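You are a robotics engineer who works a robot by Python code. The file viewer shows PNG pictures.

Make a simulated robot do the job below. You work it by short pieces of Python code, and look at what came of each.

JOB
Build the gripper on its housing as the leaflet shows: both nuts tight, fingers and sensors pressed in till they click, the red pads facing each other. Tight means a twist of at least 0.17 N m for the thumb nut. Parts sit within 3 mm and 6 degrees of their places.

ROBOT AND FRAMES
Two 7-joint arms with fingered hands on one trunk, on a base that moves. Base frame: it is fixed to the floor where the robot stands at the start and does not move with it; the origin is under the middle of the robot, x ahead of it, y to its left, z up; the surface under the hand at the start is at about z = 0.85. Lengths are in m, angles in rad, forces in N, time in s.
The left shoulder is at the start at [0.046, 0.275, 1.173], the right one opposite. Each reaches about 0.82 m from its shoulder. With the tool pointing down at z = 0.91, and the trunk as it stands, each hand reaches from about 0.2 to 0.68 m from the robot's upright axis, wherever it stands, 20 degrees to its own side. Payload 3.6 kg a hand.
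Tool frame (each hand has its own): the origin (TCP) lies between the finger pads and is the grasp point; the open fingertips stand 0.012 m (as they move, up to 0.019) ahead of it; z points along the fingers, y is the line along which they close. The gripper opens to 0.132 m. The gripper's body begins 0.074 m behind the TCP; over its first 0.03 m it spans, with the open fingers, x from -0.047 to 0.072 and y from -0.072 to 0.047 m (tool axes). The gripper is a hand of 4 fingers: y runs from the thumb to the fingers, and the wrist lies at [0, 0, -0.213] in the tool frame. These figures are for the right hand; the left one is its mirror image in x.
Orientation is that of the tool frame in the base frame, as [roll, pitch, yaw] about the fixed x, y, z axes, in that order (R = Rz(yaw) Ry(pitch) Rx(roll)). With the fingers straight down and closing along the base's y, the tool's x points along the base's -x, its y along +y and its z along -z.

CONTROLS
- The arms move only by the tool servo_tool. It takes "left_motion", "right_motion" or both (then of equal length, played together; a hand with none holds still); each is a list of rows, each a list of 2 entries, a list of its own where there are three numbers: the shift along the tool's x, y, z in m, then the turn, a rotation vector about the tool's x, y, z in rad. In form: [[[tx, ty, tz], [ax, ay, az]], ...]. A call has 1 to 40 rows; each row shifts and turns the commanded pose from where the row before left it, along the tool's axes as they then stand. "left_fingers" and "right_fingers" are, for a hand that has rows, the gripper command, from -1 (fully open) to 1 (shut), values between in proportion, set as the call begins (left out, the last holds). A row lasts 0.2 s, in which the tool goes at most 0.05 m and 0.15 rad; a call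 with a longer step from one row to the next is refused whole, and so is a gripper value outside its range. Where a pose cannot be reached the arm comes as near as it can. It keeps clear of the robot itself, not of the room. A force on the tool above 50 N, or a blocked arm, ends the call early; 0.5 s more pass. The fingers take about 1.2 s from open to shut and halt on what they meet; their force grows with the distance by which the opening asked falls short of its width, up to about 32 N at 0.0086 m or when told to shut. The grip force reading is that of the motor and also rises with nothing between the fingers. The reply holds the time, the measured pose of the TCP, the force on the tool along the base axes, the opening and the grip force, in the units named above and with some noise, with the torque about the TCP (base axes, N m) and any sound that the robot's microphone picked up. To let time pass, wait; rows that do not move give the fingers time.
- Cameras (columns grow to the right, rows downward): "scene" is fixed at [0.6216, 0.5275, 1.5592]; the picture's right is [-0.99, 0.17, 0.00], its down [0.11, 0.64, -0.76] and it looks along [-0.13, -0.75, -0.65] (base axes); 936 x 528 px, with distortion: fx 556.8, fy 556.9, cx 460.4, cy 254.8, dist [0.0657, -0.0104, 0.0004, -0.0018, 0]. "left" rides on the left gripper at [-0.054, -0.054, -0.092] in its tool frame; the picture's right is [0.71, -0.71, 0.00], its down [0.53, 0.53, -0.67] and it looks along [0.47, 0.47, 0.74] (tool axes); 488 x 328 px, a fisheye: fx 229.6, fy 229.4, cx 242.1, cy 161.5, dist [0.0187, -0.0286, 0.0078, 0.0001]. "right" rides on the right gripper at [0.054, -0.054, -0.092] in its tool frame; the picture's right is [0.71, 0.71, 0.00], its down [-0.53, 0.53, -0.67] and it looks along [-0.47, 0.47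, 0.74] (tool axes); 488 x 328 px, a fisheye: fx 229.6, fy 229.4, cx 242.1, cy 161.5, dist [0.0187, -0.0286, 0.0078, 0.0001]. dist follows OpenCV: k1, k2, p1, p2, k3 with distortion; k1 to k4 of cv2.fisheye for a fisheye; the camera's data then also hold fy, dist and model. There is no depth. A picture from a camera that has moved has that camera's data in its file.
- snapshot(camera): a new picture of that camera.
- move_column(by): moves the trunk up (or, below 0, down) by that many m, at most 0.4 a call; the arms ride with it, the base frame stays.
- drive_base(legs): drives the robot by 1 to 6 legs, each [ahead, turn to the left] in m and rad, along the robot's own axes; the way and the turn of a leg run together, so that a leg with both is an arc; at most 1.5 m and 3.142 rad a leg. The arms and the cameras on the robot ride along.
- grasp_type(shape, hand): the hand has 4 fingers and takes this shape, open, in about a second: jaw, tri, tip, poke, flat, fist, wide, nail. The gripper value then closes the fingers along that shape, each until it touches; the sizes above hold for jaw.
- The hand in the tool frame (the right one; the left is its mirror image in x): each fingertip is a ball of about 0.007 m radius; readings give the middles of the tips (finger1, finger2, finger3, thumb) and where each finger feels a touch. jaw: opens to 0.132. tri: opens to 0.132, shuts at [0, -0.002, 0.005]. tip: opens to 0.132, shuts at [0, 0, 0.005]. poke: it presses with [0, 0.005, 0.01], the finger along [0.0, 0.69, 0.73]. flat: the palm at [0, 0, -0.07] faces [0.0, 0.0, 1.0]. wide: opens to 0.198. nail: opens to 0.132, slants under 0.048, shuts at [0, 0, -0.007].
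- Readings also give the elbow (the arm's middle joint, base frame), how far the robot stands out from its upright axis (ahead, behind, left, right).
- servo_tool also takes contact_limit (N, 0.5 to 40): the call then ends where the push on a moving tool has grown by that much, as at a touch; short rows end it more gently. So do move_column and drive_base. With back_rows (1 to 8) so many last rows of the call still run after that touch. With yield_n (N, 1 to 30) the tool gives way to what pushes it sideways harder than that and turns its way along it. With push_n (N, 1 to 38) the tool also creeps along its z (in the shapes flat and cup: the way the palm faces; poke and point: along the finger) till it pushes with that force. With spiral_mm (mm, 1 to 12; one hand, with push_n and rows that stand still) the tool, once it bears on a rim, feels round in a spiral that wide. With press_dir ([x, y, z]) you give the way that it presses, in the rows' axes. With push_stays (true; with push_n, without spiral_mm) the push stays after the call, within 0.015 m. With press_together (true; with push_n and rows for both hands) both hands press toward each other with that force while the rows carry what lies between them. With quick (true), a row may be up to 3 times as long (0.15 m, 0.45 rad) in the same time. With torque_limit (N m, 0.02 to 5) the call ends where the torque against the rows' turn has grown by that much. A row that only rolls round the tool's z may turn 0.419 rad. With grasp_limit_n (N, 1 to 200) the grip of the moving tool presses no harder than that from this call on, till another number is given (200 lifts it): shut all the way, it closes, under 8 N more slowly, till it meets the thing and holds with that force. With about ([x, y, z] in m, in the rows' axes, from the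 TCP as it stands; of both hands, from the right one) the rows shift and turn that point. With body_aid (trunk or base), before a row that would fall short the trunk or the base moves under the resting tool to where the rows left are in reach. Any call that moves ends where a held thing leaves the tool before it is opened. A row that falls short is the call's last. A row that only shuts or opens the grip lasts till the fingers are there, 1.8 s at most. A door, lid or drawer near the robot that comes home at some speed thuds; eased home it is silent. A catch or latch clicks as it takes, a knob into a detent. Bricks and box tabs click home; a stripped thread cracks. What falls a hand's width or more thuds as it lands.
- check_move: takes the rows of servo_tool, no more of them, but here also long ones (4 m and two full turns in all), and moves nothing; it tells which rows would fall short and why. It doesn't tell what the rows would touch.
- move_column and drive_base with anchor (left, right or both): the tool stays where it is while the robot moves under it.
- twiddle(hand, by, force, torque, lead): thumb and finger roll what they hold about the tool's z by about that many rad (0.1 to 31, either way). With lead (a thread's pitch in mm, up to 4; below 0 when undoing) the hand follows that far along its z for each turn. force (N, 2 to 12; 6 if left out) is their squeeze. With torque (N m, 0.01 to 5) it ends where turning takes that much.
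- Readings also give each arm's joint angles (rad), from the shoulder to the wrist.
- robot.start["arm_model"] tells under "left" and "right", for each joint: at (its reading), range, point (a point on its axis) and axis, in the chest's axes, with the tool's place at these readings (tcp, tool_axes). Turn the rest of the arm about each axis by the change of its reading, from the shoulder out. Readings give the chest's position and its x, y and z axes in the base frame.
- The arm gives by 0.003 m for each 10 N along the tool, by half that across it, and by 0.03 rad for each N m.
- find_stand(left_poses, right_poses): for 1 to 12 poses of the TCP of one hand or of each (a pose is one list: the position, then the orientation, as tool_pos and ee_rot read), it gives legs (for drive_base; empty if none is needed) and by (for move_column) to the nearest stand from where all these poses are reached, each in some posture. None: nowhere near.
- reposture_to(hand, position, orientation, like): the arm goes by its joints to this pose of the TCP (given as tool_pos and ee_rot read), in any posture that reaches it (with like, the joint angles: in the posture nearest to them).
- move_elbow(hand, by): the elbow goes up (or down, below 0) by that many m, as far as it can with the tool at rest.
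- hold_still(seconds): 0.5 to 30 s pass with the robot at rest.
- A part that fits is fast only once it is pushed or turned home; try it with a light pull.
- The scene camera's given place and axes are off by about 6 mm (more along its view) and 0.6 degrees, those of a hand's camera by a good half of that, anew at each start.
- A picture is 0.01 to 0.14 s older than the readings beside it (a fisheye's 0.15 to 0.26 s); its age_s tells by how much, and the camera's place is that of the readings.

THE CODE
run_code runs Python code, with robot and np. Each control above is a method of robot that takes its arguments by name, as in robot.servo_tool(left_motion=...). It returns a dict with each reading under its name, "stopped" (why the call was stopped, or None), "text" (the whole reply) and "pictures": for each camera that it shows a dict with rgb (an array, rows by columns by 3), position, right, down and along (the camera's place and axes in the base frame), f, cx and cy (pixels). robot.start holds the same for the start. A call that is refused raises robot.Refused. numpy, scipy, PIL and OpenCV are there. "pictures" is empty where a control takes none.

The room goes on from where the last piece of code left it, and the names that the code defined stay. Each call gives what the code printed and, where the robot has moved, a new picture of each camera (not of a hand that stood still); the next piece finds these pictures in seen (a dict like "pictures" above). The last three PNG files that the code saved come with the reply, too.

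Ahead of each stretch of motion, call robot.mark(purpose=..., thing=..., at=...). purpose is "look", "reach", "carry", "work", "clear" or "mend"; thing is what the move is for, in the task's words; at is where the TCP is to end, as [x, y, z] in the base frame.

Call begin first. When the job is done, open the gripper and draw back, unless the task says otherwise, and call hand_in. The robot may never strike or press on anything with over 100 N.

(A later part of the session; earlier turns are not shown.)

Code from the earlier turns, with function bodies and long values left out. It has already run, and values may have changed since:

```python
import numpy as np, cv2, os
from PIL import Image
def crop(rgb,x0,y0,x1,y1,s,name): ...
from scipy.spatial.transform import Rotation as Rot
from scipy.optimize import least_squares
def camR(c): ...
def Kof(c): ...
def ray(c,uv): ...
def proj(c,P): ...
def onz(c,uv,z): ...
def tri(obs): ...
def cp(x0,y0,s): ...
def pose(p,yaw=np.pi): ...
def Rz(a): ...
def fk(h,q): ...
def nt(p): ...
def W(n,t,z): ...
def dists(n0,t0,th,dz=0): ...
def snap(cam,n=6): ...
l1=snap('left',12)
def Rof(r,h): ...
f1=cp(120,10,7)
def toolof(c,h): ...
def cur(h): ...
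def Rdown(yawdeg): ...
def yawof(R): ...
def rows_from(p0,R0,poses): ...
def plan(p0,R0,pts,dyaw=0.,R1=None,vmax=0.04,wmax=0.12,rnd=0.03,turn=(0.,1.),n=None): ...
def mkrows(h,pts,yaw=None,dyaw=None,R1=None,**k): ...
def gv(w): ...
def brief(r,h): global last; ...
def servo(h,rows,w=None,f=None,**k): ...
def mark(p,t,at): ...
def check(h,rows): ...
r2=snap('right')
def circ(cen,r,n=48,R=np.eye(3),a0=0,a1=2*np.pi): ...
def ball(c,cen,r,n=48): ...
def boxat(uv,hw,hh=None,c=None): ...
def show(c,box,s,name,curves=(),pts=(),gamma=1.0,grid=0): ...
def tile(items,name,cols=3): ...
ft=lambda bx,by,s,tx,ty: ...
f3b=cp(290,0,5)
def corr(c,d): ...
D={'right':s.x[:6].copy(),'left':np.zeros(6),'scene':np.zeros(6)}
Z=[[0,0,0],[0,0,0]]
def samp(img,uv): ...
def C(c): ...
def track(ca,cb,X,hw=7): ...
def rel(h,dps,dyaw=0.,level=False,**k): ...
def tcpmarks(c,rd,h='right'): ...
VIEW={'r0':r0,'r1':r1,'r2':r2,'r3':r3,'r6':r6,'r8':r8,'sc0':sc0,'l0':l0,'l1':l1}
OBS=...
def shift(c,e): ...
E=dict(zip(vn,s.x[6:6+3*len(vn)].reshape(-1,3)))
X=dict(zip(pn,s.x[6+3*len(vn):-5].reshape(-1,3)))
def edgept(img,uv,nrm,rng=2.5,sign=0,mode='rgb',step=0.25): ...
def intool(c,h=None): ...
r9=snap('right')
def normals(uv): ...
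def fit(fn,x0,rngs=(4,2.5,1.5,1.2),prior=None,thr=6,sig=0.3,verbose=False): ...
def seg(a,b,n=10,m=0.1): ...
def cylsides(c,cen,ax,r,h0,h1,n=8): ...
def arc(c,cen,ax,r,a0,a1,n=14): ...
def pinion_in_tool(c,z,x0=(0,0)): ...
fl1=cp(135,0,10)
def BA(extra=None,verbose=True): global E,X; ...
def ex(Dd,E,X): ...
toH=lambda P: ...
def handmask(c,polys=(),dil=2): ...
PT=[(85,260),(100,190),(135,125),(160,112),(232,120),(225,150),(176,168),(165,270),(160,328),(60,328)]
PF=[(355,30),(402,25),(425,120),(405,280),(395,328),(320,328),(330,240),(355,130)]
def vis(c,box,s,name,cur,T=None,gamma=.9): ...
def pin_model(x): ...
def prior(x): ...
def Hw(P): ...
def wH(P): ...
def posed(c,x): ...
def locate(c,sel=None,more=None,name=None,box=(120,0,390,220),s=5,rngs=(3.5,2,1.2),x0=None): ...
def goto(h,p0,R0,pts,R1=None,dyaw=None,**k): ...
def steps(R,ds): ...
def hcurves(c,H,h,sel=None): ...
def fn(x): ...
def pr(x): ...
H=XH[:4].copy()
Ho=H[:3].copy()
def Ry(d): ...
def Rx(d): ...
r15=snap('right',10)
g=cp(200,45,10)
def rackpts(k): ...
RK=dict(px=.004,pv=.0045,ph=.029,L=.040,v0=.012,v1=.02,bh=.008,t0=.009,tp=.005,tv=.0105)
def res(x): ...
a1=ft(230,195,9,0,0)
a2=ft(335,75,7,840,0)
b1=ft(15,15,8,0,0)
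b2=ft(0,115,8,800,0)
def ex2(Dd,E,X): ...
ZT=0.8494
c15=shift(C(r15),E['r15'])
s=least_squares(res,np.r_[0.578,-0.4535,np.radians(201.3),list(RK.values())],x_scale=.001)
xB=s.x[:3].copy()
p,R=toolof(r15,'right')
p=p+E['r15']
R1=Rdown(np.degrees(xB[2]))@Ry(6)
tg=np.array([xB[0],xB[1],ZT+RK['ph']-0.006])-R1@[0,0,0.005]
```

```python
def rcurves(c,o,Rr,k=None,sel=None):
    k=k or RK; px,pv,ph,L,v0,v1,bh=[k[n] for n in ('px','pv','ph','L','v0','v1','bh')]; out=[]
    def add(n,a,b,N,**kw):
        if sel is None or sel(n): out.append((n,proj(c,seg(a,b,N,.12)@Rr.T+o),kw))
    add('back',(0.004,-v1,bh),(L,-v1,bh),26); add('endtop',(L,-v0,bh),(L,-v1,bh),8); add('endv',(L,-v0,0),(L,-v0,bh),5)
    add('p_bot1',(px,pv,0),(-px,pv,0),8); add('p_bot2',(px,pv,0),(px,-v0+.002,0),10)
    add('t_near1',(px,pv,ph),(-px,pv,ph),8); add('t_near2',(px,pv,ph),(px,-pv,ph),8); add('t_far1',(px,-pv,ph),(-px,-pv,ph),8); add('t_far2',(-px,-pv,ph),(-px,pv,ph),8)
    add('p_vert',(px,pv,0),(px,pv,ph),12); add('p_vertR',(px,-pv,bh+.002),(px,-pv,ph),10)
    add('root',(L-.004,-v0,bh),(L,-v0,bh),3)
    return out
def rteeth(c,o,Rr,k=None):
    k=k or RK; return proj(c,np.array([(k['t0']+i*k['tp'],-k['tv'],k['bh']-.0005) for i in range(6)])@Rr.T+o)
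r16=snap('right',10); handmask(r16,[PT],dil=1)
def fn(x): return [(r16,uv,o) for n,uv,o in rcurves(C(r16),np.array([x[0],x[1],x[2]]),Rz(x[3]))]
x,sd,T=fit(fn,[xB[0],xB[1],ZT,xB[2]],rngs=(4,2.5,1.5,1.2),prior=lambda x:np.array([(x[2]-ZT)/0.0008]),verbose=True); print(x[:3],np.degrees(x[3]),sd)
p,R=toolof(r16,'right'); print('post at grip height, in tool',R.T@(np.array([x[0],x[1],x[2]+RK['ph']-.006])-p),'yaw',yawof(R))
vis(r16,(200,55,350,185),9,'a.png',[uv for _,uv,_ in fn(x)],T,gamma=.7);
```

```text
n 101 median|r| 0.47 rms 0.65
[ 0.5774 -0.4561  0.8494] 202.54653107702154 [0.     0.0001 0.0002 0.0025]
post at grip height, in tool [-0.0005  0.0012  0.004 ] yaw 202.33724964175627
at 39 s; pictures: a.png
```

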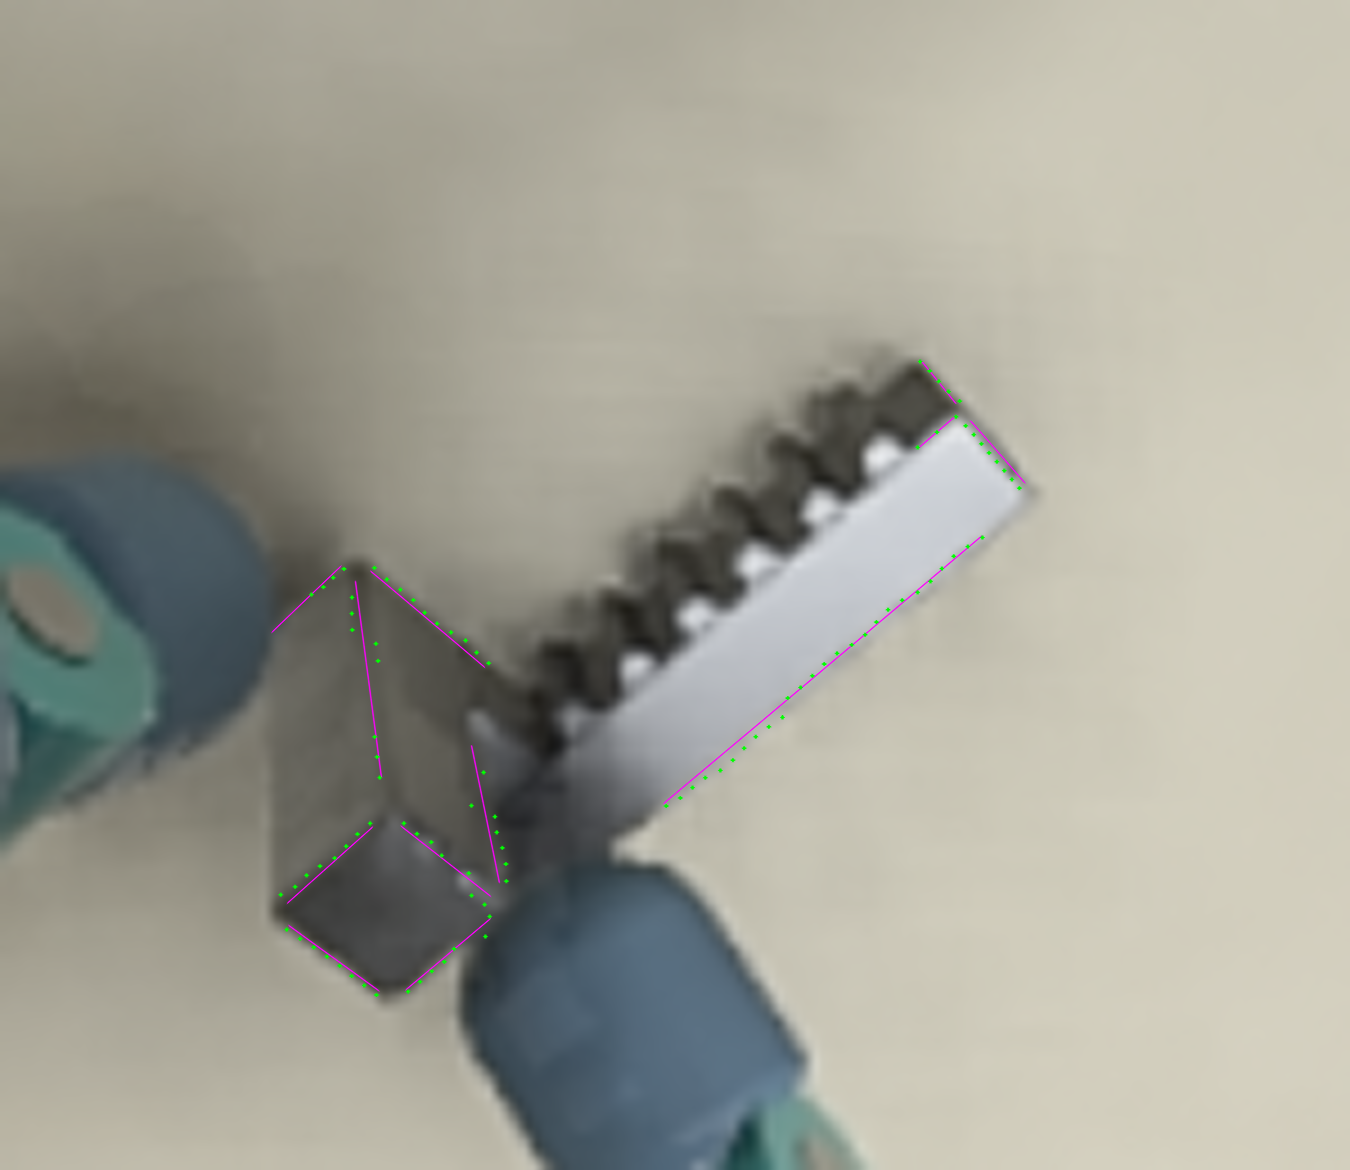

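```python
handmask(r15,[PT],dil=1); ks=['px','pv','ph','L','v0','v1','bh']
def fn(x):
    k=dict(RK); k.update(zip(ks,x[6:])); return [(r16,uv,o) for n,uv,o in rcurves(C(r16),np.array([x[0],x[1],ZT]),Rz(x[3]),k)]+[(r15,uv,o) for n,uv,o in rcurves(c15,np.array([x[4],x[5],ZT+x[2]]),Rz(x[3]),k)]
x,sd,T=fit(fn,np.r_[x[0],x[1],0,x[3],xB[:2],[RK[k] for k in ks]],rngs=(1.5,1.2,1.),prior=lambda x:np.array([x[2]/0.001]),verbose=True); RK.update(zip(ks,x[6:])); print(x[:6],np.degrees(x[3]),{k:round(float(v)*1000,2) for k,v in RK.items()},sd*1000)
xB=np.array([x[0],x[1],x[3]]); p16,R16=toolof(r16,'right')
oB=R16.T@(np.array([xB[0],xB[1],ZT])-p16); RB=R16.T@Rz(xB[2])
r=servo('right',[Z],f=1,grasp_limit_n=6)
ok=0.004<r['right_width']<0.011 and r['right_gripper_force']>4
if ok:
    p,R=cur('right'); Rr=Rz(H[3]+np.pi); R1=Rr@RB.T; tg=Hw((0.025,0,0.022))-R1@oB; print(tg,yawof(R1))
    rows=goto('right',p,R,[[p[0],p[1],0.975],[tg[0]+.004,tg[1]-.01,0.98],tg],R1,vmax=0.03,turn=(0.15,0.92),rnd=0.045); check('right',rows)
    mark('carry','rack',tg)
    r=servo('right',rows,f=1,grasp_limit_n=16)
```

```text
n 207 median|r| 0.16 rms 0.49
[ 0.5773 -0.456   0.0005  3.5286  0.5779 -0.4551] 202.17652870877347 {'px': 4.69, 'pv': 4.72, 'ph': 30.66, 'L': 39.58, 'v0': 10.98, 'v1': 18.73, 'bh': 10.24, 't0': 8.63, 'tp': 5.21, 'tv': 10.46} [0.0455 0.0989 0.3103 4.1492 0.0573 0.147  0.0388 0.0417 0.1511 0.0972 0.3723 0.3947 0.7409]
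t 40.3 stopped: None | tool_pos=[0.5791, -0.4576, 0.8769] wrist_force=[0.1, 0.7, 0.5] moment=[0.01, -0.02, -0.01] width=0.0056 gripper_force=5.8 joint angles=[1.049, 1.412, -1.189, 1.957, -1.557, 1.412, 2.267]
   > right_touch: [-, [0.0002, 0.0048, 0.0054], -, [-0.0003, -0.0048, 0.0052]]
   > right joints allow a turn about the tool's z of: [0.698, -5.236]
   pose [ 0.5789 -0.4559  0.877 ] yaw 202.25 z [-0.0919 -0.0391 -0.995 ] tips [[0.0904, 0.0, -0.0037], [0.0006, 0.0094, 0.005], [-0.09, 0.0003, -0.0031], [-0.0001, -0.0097, 0.0054]]
[ 0.4565 -0.211   0.9658] 248.91219484629806
15 rows: every row is in reach
right fingertips at the last pose, as now bent (base frame): [[0.425, -0.294, 0.98], [0.449, -0.208, 0.962], [0.49, -0.127, 0.962], [0.466, -0.215, 0.962]]
t 43.7 stopped: None | tool_pos=[0.4566, -0.2119, 0.9687] wrist_force=[-0.9, -0.8, -0.9] moment=[0.02, -0.03, 0.0] width=0.0059 gripper_force=16.9 joint angles=[1.436, 0.717, -1.173, 2.037, -1.492, 1.709, 2.293]
   > right_touch: [-, [0.0, 0.0051, 0.0049], -, [-0.0004, -0.0046, 0.0051]]
   > right joints allow a turn about the tool's z of: [0.698, -5.236]
   pose [ 0.4574 -0.2111  0.9668] yaw 248.64 z [-0.0428 -0.0944 -0.9946] tips [[0.0746, -0.0004, 0.0041], [0.0006, 0.0094, 0.005], [-0.0768, 0.0006, 0.004], [0.0008, -0.0072, 0.0038]]
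at 44 s; pictures: scene, right
```

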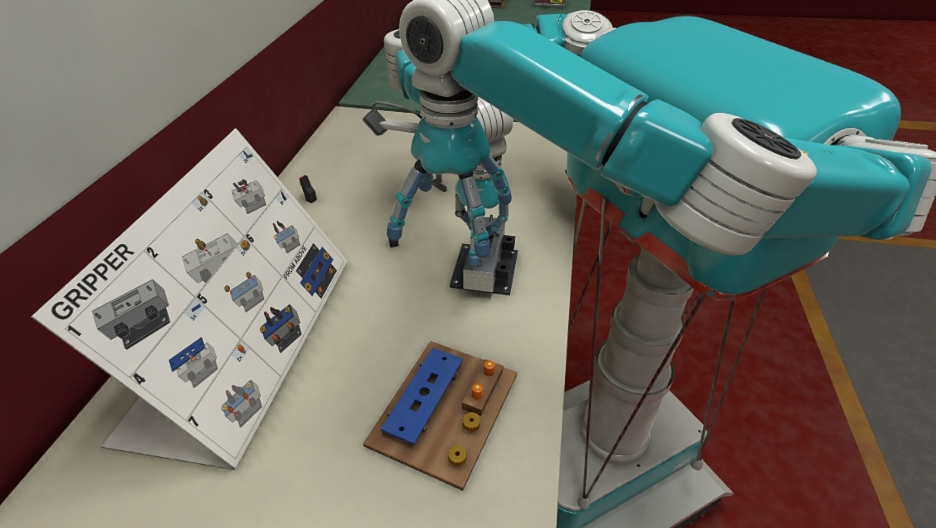

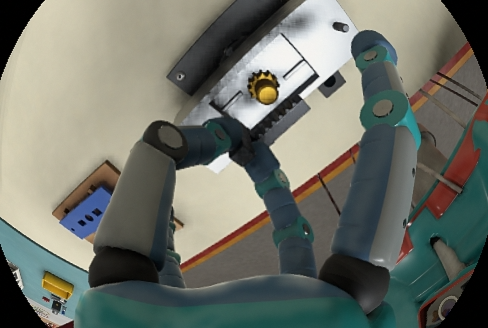

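```python
r17=snap('right',10); show(r17,(170,20,370,190),7,'a.png',gamma=.7);
```

```text
at 44 s; pictures: a.png
```

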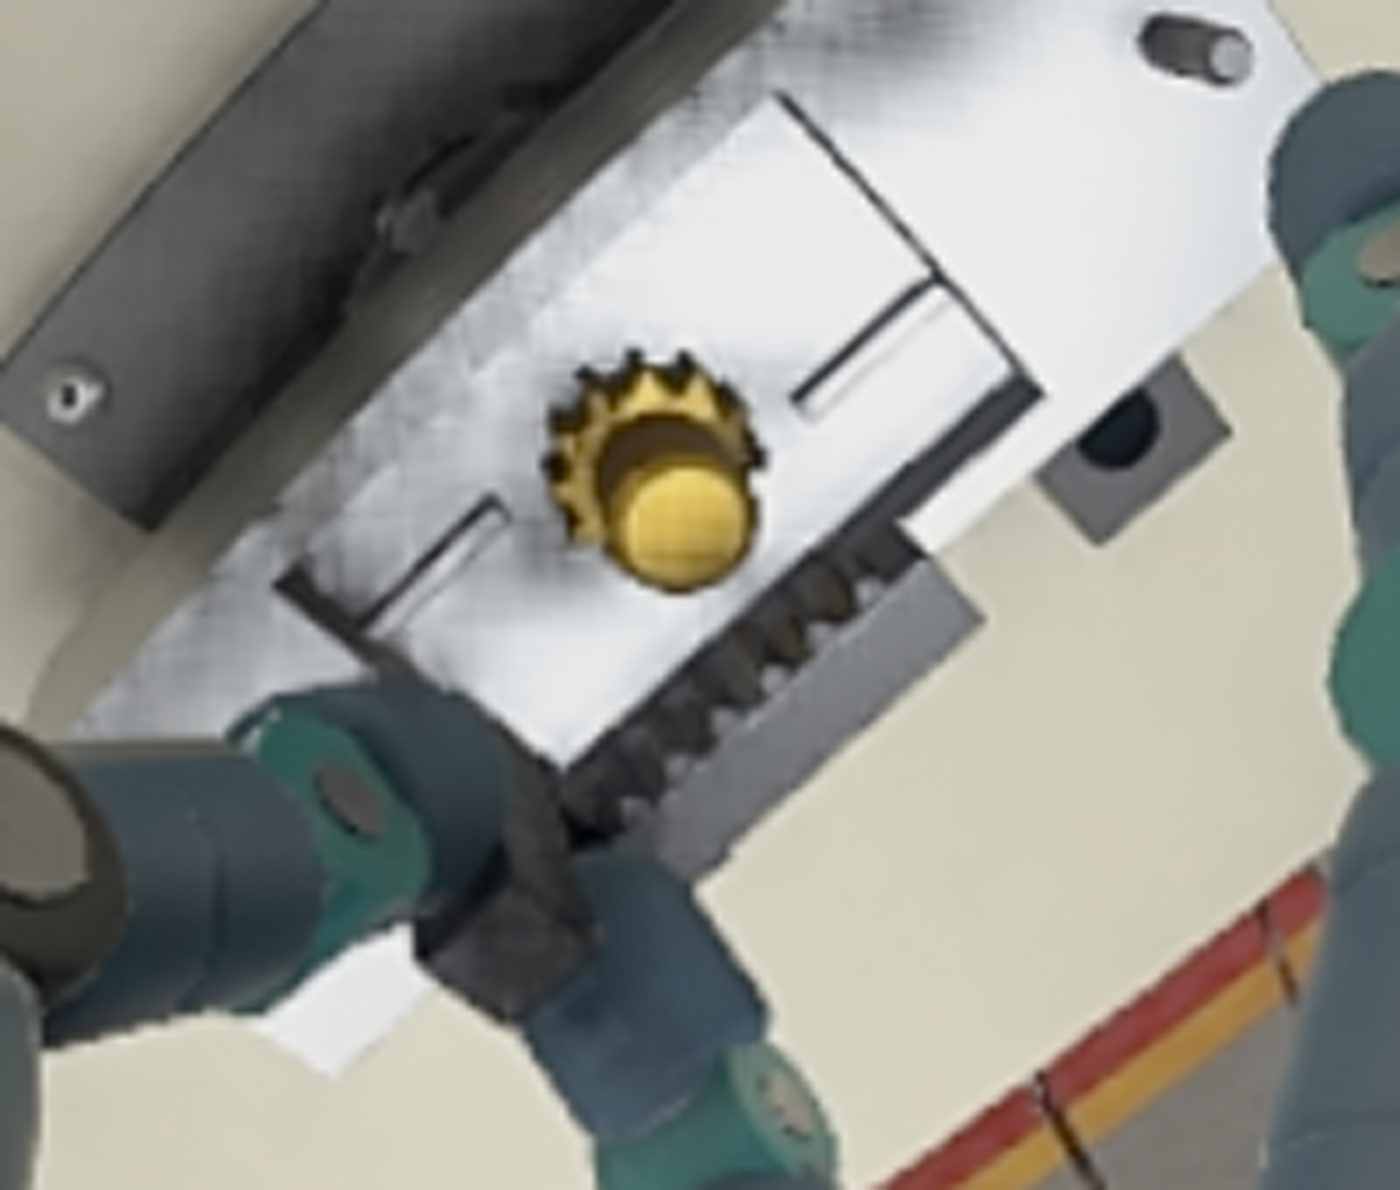

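```python
RK.update(bh=0.0093,v0=0.0118,v1=0.0195)
handmask(r17,[PT,PF,[(222,112),(250,125),(297,92),(313,108),(270,150),(245,168),(228,156)],[(246,68),(282,68),(282,106),(246,106)]])
p,R=locate(r17,sel=lambda n:not n.startswith('pin'),name='a.png',box=(160,0,380,190),s=6)
g=cp(170,20,7); cc=r17['cal']
for n,uv,w in (('ribA top near',g(872,343),-0.0061),('ribA top far',g(880,358),-0.0061),('ribB far',g(452,574),-0.0061),('ribB near top',g(440,562),-0.0061),('ribB base',g(432,553),-0.0095),('pk far',g(650,196),0),('pk corner',g(778,92),0),('pkcorner2',g(275,585),0),('pkcorner3',g(1047,395),0)): print(n,wH(onz(cc,uv,Ho[2]+w))*1000)
# pinion
r17b={k:v for k,v in r17.items() if k!='mask'}
def fnp(x):
    cen=Hw((x[0],x[1],x[2])); return [(r17b,proj(cc,arc(cc,cen,(0,0,1),x[3],95,265,24)),dict(mode=(0,0,1)))]
xp,sd,T=fit(fnp,[0,0,0.014,0.0068],rngs=(3,1.5,1.2),prior=lambda x:np.array([x[0]/0.0002,x[1]/0.0002]),verbose=True); print('pinion',xp*1000)
# unwrap the gear's top and foot
def polar(c,cen,r0,r1,n=60):
    a=np.radians(np.arange(0,360,0.5)); rr=np.linspace(r1,r0,n)
    P=np.stack([np.outer(rr,np.cos(a)),np.outer(rr,np.sin(a)),np.zeros((n,len(a)))],-1)+cen
    return samp(c['rgbf'],proj(c['cal'],Hw(P)))
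im=np.concatenate([polar(r17,[0,0,w],0.005,0.014,90) for w in (-0.0005,-0.0015,-0.0095)],0)
im=cv2.resize(np.clip(im,0,255).astype(np.uint8),None,fx=2,fy=2)
for a in range(0,360,30): cv2.line(im,(a*4,0),(a*4,8),(255,0,255),1); cv2.putText(im,str(a),(a*4+2,20),0,.4,(255,0,255))
Image.fromarray(im).save('b.png')
```

```text
n 152 median|r| 0.12 rms 0.42
pose corr mm/mrad [ 1.16 -2.25  1.48 -0.17 -0.22  1.34] sd [0.07 0.09 0.12 1.07 1.04 0.7 ]
ribA top near [-24.1192   6.4528  -6.1   ]
ribA top far [-23.7071   8.215   -6.1   ]
ribB far [22.4615 -5.8681 -6.1   ]
ribB near top [22.3184 -7.6778 -6.1   ]
ribB base [23.0596 -7.926  -9.5   ]
pk far [-18.345  -20.9716   0.    ]
pk corner [-33.4023 -20.0939   0.    ]
pkcorner2 [ 33.1485 -19.8744   0.    ]
pkcorner3 [-33.8148  20.3073   0.    ]
n 24 median|r| 0.12 rms 0.13
pinion [-0.0221  0.0076 11.2928  7.1432]
at 44 s; pictures: a.png, b.png
```

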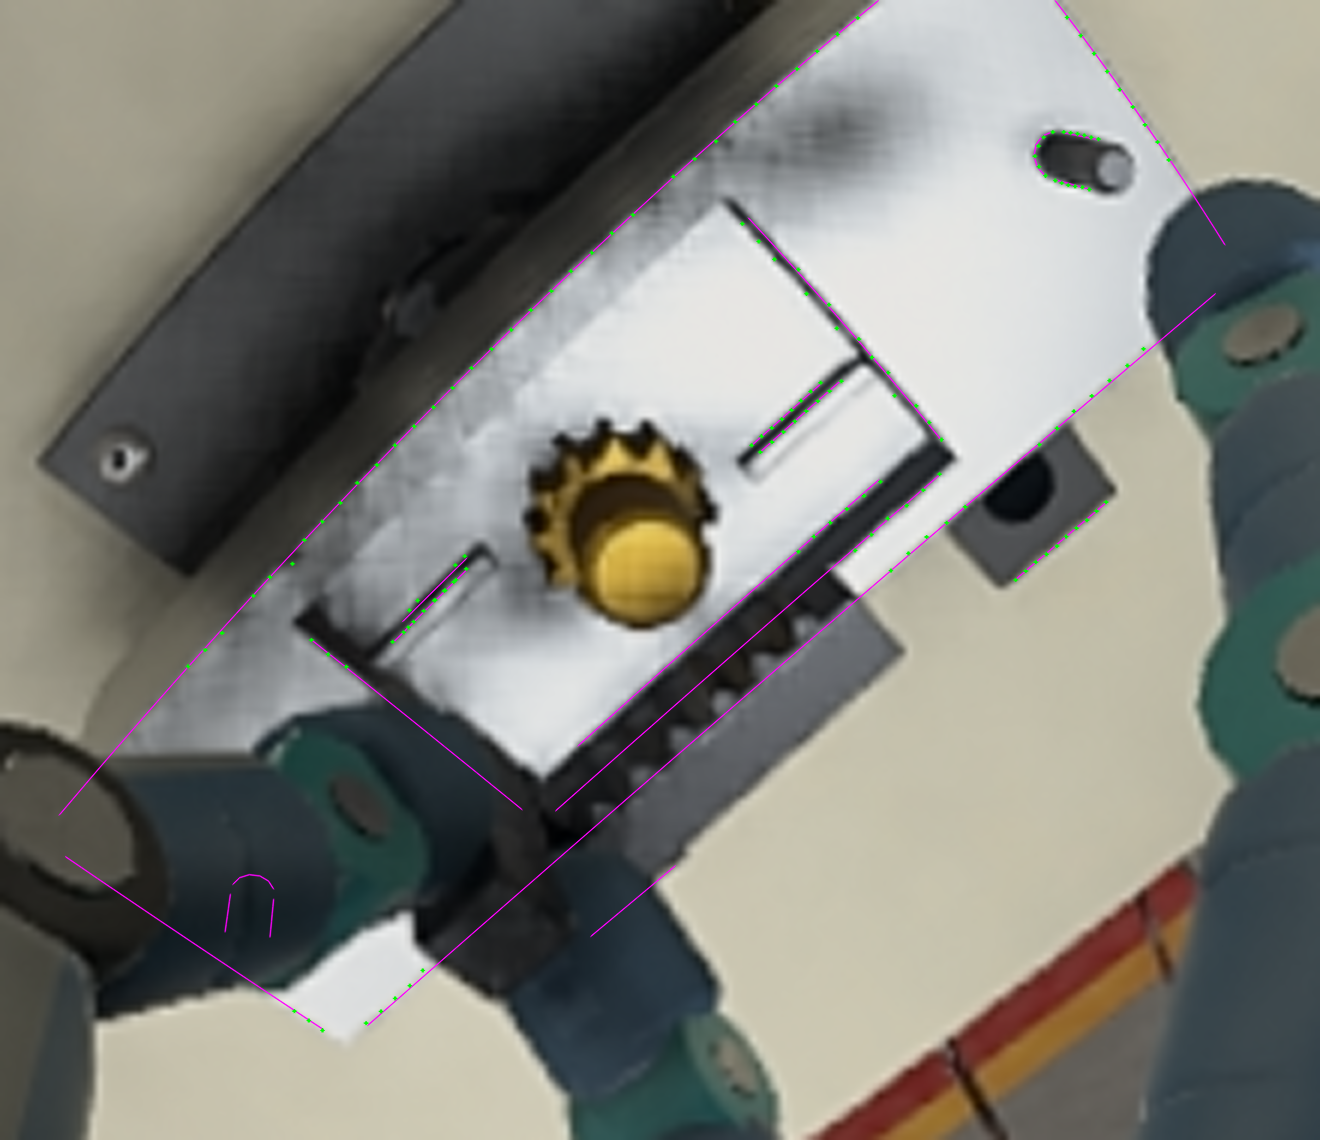

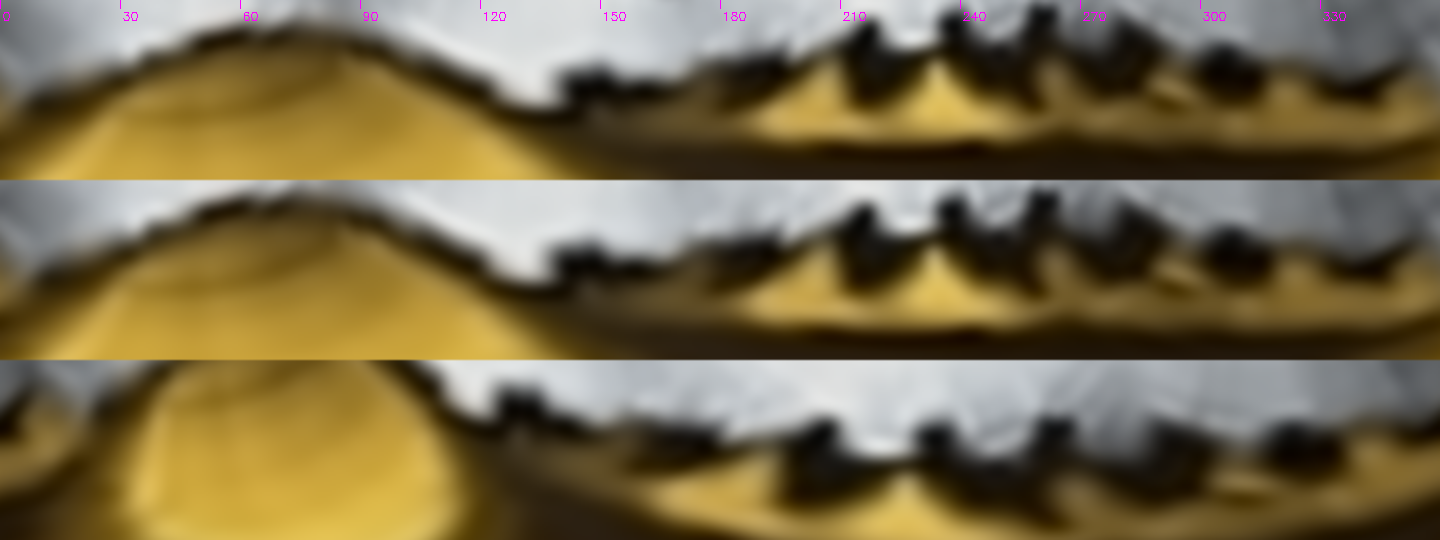

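```python
def held_rack(c,o0,R0,ymid,teeth=None,sel=None,name=None,rngs=(4,2.5,1.5,1.2)):
    ct=intool(c); cb={k:v for k,v in c.items() if k!='mask'}; gp=np.array([0,0,RK['ph']-.006]); g0=o0+R0@gp
    def pose(x): Rr=Rot.from_rotvec(x[3:6]).as_matrix()@R0; return g0+x[:3]-Rr@gp,Rr
    def fn(x): return [(cb,uv,o) for n,uv,o in rcurves(ct,*pose(x),sel=sel)]
    def pr(x):
        out=[[x[0]/0.001,(g0[1]+x[1]-ymid)/0.0005,x[2]/0.0008],x[3:6]/0.02]
        if teeth is not None: out.append(((rteeth(ct,*pose(x))-teeth)/0.5).ravel())
        return np.concatenate(out)
    x,sd,T=fit(fn,np.r_[0,ymid-g0[1],0,0,0,0],rngs=rngs,prior=pr,verbose=True); print('in hand',np.round(x*1000,2),np.round(sd*1000,2)); o,Rr=pose(x)
    if name: show(c,(205,70,345,180),10,name,[uv for _,uv,_ in fn(x)],list(rteeth(ct,o,Rr))+[p for t,n,w in T for p in t[w>0]],.6)
    return o,Rr
sel=lambda n:n in('back','endtop','endv','t_far2','t_near1','t_near2','root','p_bot2')
o1,R1h=held_rack(r17,oB,RB,0.0005,sel=sel,name='a.png')
p,R=r17['p'],r17['R']; print('rack in H',wH(p+R@o1)*1000,np.degrees(Rot.from_matrix((Rz(H[3]+np.pi)).T@R@R1h).as_rotvec()))
cl=shift(C(l1),E['l1']); zc=X['covh'][2]
q={n:onz(cl,fl1(*uv),zc) for n,uv in dict(h1=(264,243),h2=(1082,294),c=(665,254),s1a=(452,245),s1b=(558,248),s2a=(773,263),s2b=(884,270),s1t=(506,210),s1u=(504,282),s2t=(831,229),s2u=(827,303),ca=(615,252),cb=(714,256)).items()}
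ax=q['h2']-q['h1']; Lh=np.linalg.norm(ax); ax/=Lh; mid=(q['h1']+q['h2'])/2; print(Lh,mid,np.degrees(np.arctan2(ax[1],ax[0])),{n:(round(float((v-mid)@ax)*1000,1),round(float(np.cross(ax,v-mid)[2])*1000,1)) for n,v in q.items()})
```

```text
n 75 median|r| 0.23 rms 0.38
in hand [ -0.07  -0.41  -1.59  33.35 -59.55 -22.52] [0.18 0.19 0.3  3.62 4.09 5.94]
rack in H [25.2456 -3.8096 26.0849] [1.4864 3.3403 1.2403]
0.13205789988066705 [0.5915 0.0338 0.872 ] -124.88185030929108 {'h1': (-66.0, 0.0), 'h2': (66.0, 0.0), 'c': (0.1, 0.1), 's1a': (-34.4, 0.0), 's1b': (-17.1, 0.2), 's2a': (17.3, -0.1), 's2b': (34.8, 0.3), 's1t': (-25.9, 6.2), 's1u': (-25.5, -6.0), 's2t': (25.9, 6.3), 's2u': (26.5, -6.1), 'ca': (-7.9, -0.1), 'cb': (7.9, 0.3)}
at 44 s; pictures: a.png
```

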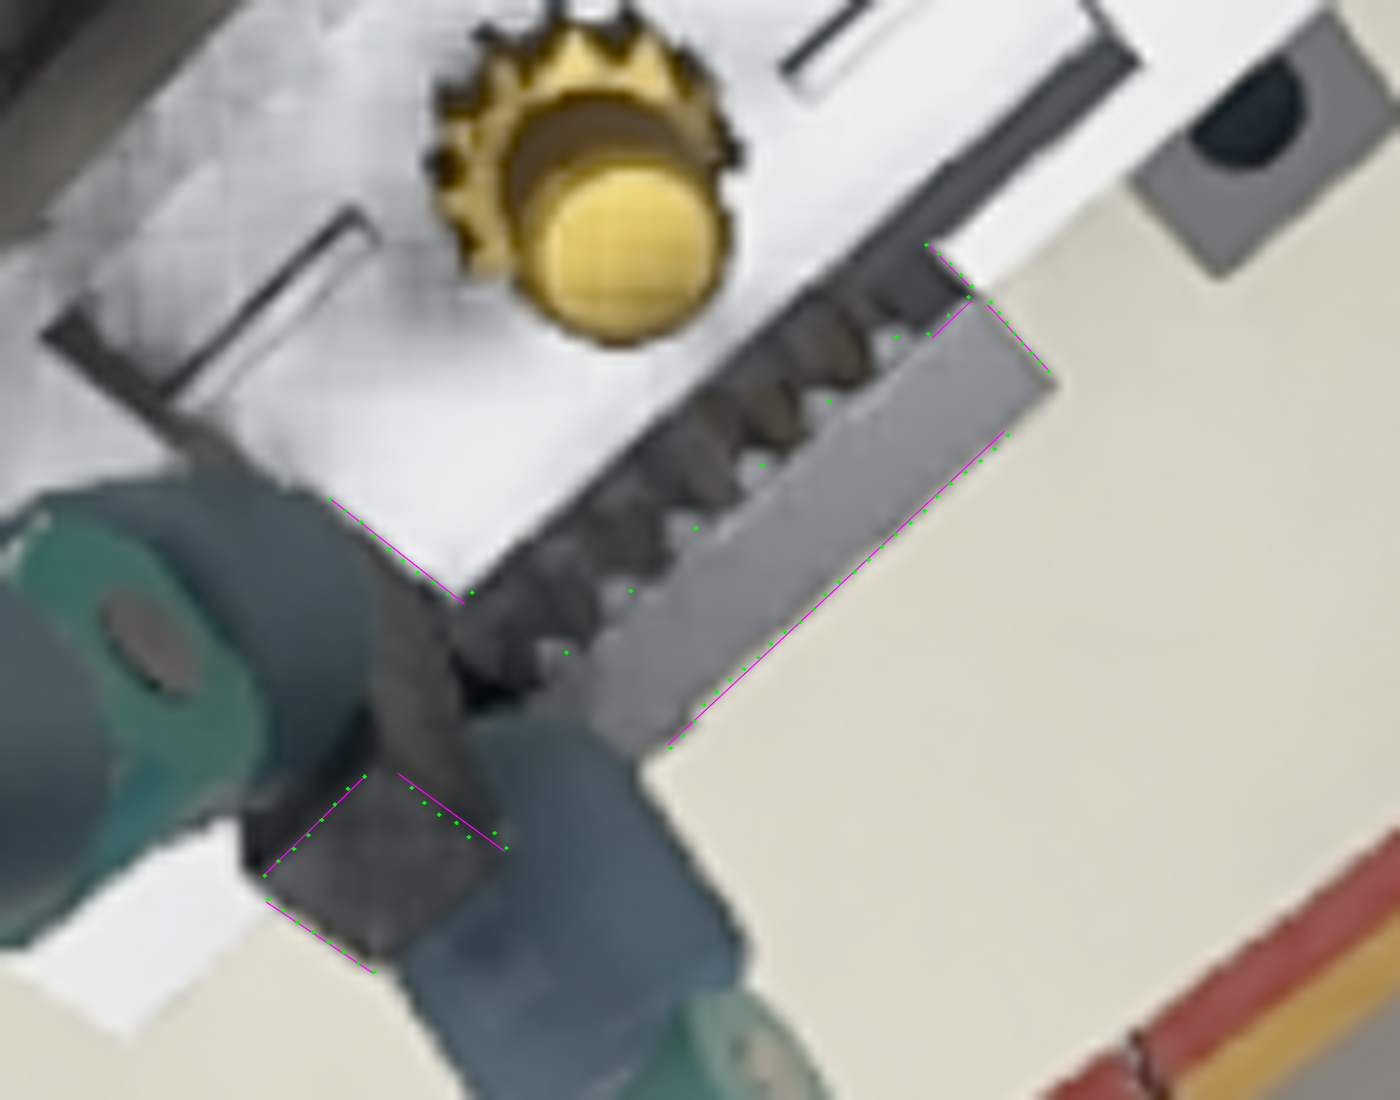

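```python
r18=snap('right',10); print('change since',np.abs(r18['rgbf']-r17['rgbf'])[70:180,205:345].max())
ga=cp(200,45,10); gb_=cp(200,55,9); gc=cp(205,70,10)
t15=np.array([ga(*q) for q in [(553,648),(612,597),(668,542),(728,492),(787,437),(845,383)]])
t16=np.array([gb_(*q) for q in [(572,722),(637,668),(697,617),(757,565),(820,510),(882,457)]])
t17=np.array([gc(*q) for q in [(557,657),(622,592),(688,528),(753,467),(820,402),(886,340)]])
ks=['px','pv','ph','L','v0','v1','bh','t0','tp','tv']; ct=intool(r17); cb={k:v for k,v in r17.items() if k!='mask'}; gp=np.array([0,0,RK['ph']-.006]); g0=oB+RB@gp
def poses(x):
    k=dict(RK); k.update(zip(ks,x[12:])); Rr=Rot.from_rotvec(x[9:12]).as_matrix()@RB
    return k,[(r16,C(r16),np.array([x[0],x[1],ZT]),Rz(x[3]),lambda n:n not in('p_vert','p_vertR','t_far1'),t16),(r15,c15,np.array([x[4],x[5],ZT+x[2]]),Rz(x[3]),lambda n:n not in('p_vert','p_vertR'),t15),(cb,ct,g0+x[6:9]-Rr@gp,Rr,sel,t17)]
def fn(x):
    k,PS=poses(x); return [(pic,uv,o) for pic,c,o_,Rr,se,_ in PS for n,uv,o in rcurves(c,o_,Rr,k,se)]
def pr(x):
    k,PS=poses(x)
    return np.concatenate([[x[2]/0.001,x[6]/0.001,(g0[1]+x[7]-0.0005)/0.0005,x[8]/0.0008,(k['bh']-0.0092)/0.0002],x[9:12]/0.04]+[((rteeth(c,o_,Rr,k)-t)/0.35).ravel() for pic,c,o_,Rr,se,t in PS])
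x,sd,T=fit(fn,np.r_[xB[:2],0,xB[2],0.5779,-0.4551,0,-.0004,-.0015,.033,-.06,-.022,[RK[k] for k in ks]],rngs=(1.5,1.2,1.),prior=pr,verbose=True)
k,PS=poses(x); print(np.round(x[6:12]*1000,1),np.round(sd[6:12]*1000,1),{a:round(float(v)*1000,2) for a,v in k.items()},np.round(sd[12:]*1000,2),np.degrees(x[3]))
RK.update(k); o1,R1h=PS[2][2:4]
p,R=r17['p'],r17['R']; print('rack in H',wH(p+R@o1)*1000,np.degrees(Rot.from_matrix((Rz(H[3]+np.pi)).T@R@R1h).as_rotvec()))
F=fn(x)
tile([(pic,(215,70,325,175),7,[uv for c,uv,_ in F if c is pic],list(rteeth(c_,o_,Rr)),.6) for pic,c_,o_,Rr,se,t in (PS[0],PS[2])],'a.png',2)
```

```text
change since 3.0
n 237 median|r| 0.19 rms 0.42
[ -0.   -0.6  -1.6  25.1 -59.6 -17.7] [0.2 0.2 0.3 5.2 3.8 5.4] {'px': 4.57, 'pv': 4.64, 'ph': 30.98, 'L': 39.59, 'v0': 11.32, 'v1': 19.25, 'bh': 9.26, 't0': 8.31, 'tp': 5.2, 'tv': 10.37} [0.04 0.06 0.16 0.09 0.18 0.15 0.2  0.12 0.03 0.15] 201.95868647851069
rack in H [25.1885 -3.8413 26.1388] [1.0435 3.3428 0.9194]
at 44 s; pictures: a.png
```

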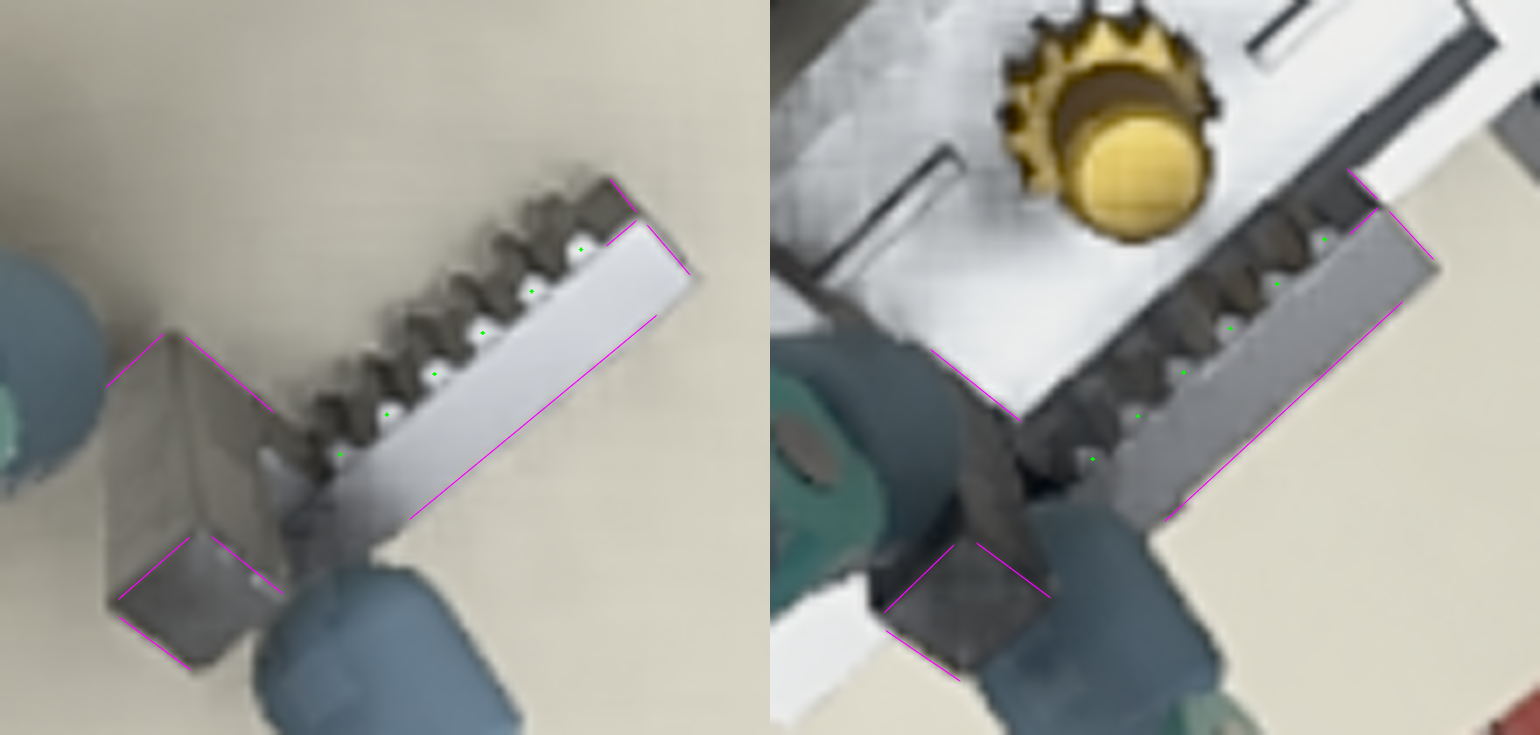

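```python
def place_rows(p,R,o1,R1h,oH,Rw,via=None,**k):
    R1=Rw@R1h.T; tg=Hw(oH)-R1@o1; pts=([tg+np.array(v) for v in via] if via else [])+[tg]
    return goto('right',p,R,pts,R1,**k),tg
RwB=Rz(H[3]+np.pi)
rows,tg=place_rows(p,R,o1,R1h,(0.0226,0.0005,0.003),RwB,via=[(0,0,0.014)],vmax=0.005,turn=(0,.5),rnd=0.006)
mark('carry','rack',tg-[0,0,0.0125])
r=servo('right',rows,contact_limit=2.5)
```

```text
t 45.4 stopped: None | tool_pos=[0.4539, -0.2101, 0.9427] wrist_force=[-0.1, 0.1, -0.7] moment=[0.01, 0.0, 0.03] width=0.0059 gripper_force=15.8 joint angles=[1.407, 0.675, -1.216, 1.99, -1.504, 1.707, 2.286]
   > right_touch: [-, [0.0002, 0.0047, 0.0041], -, [0.0008, -0.0048, 0.005]]
   > right joints allow a turn about the tool's z of: [0.698, -5.236]
   pose [ 0.4533 -0.2103  0.9434] yaw 248.19 z [-0.0818 -0.1401 -0.9868] tips [[0.0746, -0.0004, 0.0041], [0.0006, 0.0094, 0.005], [-0.0768, 0.0006, 0.004], [0.0008, -0.0072, 0.0038]]
at 45 s; pictures: scene, right
```

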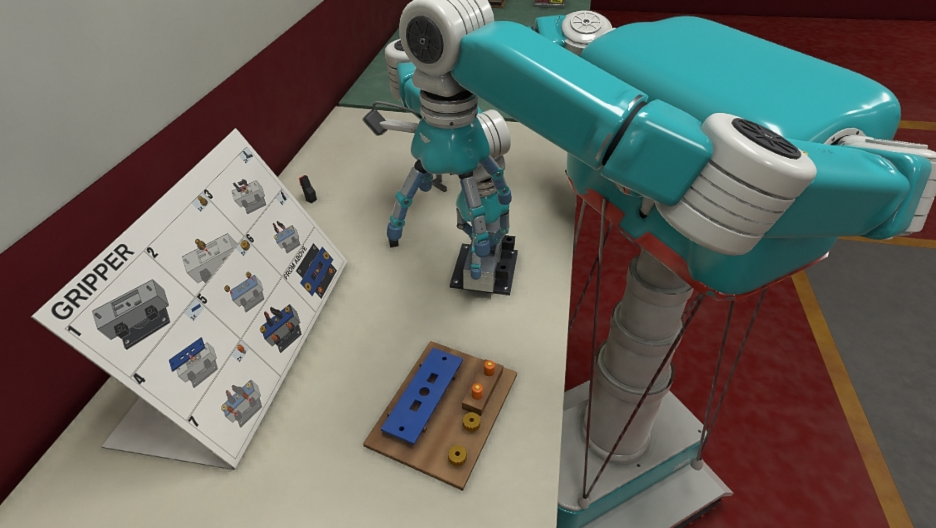

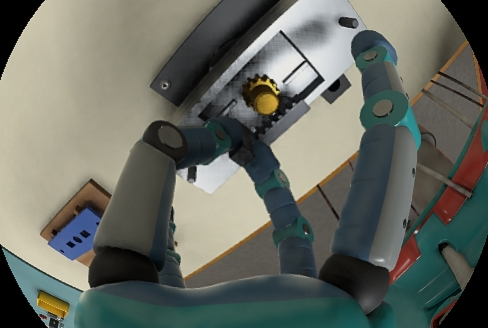

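```python
r19=snap('right',10)
RACKM=[(222,108),(250,120),(297,88),(318,108),(272,152),(245,168),(228,156)]
def pinmask(c,rad=0.0115):
    cc=C(c); P=np.concatenate([proj(cc,circ(Hw((0,0,-0.0095)),rad,24)),proj(cc,circ(Hw((0,0,0.012)),0.008,24))]); return cv2.convexHull(P.astype(np.int32))[:,0].tolist()
handmask(r19,[PT,PF,RACKM,pinmask(r19)])
p,R=locate(r19,sel=lambda n:not n.startswith('pin'),name='a.png',box=(160,0,380,190),s=6)
o2,R2h=held_rack(r19,o1,R1h,0.0005,sel=sel,name='b.png',rngs=(1.5,1.2))
for o_,R_ in ((o1,R1h),(o2,R2h)): print('rack in H',wH(p+R@o_)*1000,np.degrees(Rot.from_matrix(RwB.T@R@R_).as_rotvec()),'end back corner',wH(p+R@(o_+R_@[RK['L'],-RK['v1'],0]))*1000)
```

```text
n 150 median|r| 0.14 rms 0.39
pose corr mm/mrad [ 0.6  -0.48  0.8   0.84 -0.15  0.89] sd [0.04 0.06 0.09 1.06 0.98 0.68]
n 75 median|r| 0.17 rms 0.32
in hand [ 0.18 -0.17 -0.25  6.04 -1.09 12.27] [0.16 0.17 0.27 3.16 3.32 5.05]
rack in H [24.349   1.9749  2.036 ] [-0.0541  0.1103  0.3088] end back corner [-15.3437  21.0085   1.9777]
rack in H [24.2227  1.5984  2.3078] [ 0.4009  0.1511 -0.3308] end back corner [-15.2547  21.0731   2.0681]
at 45 s; pictures: a.png, b.png
```

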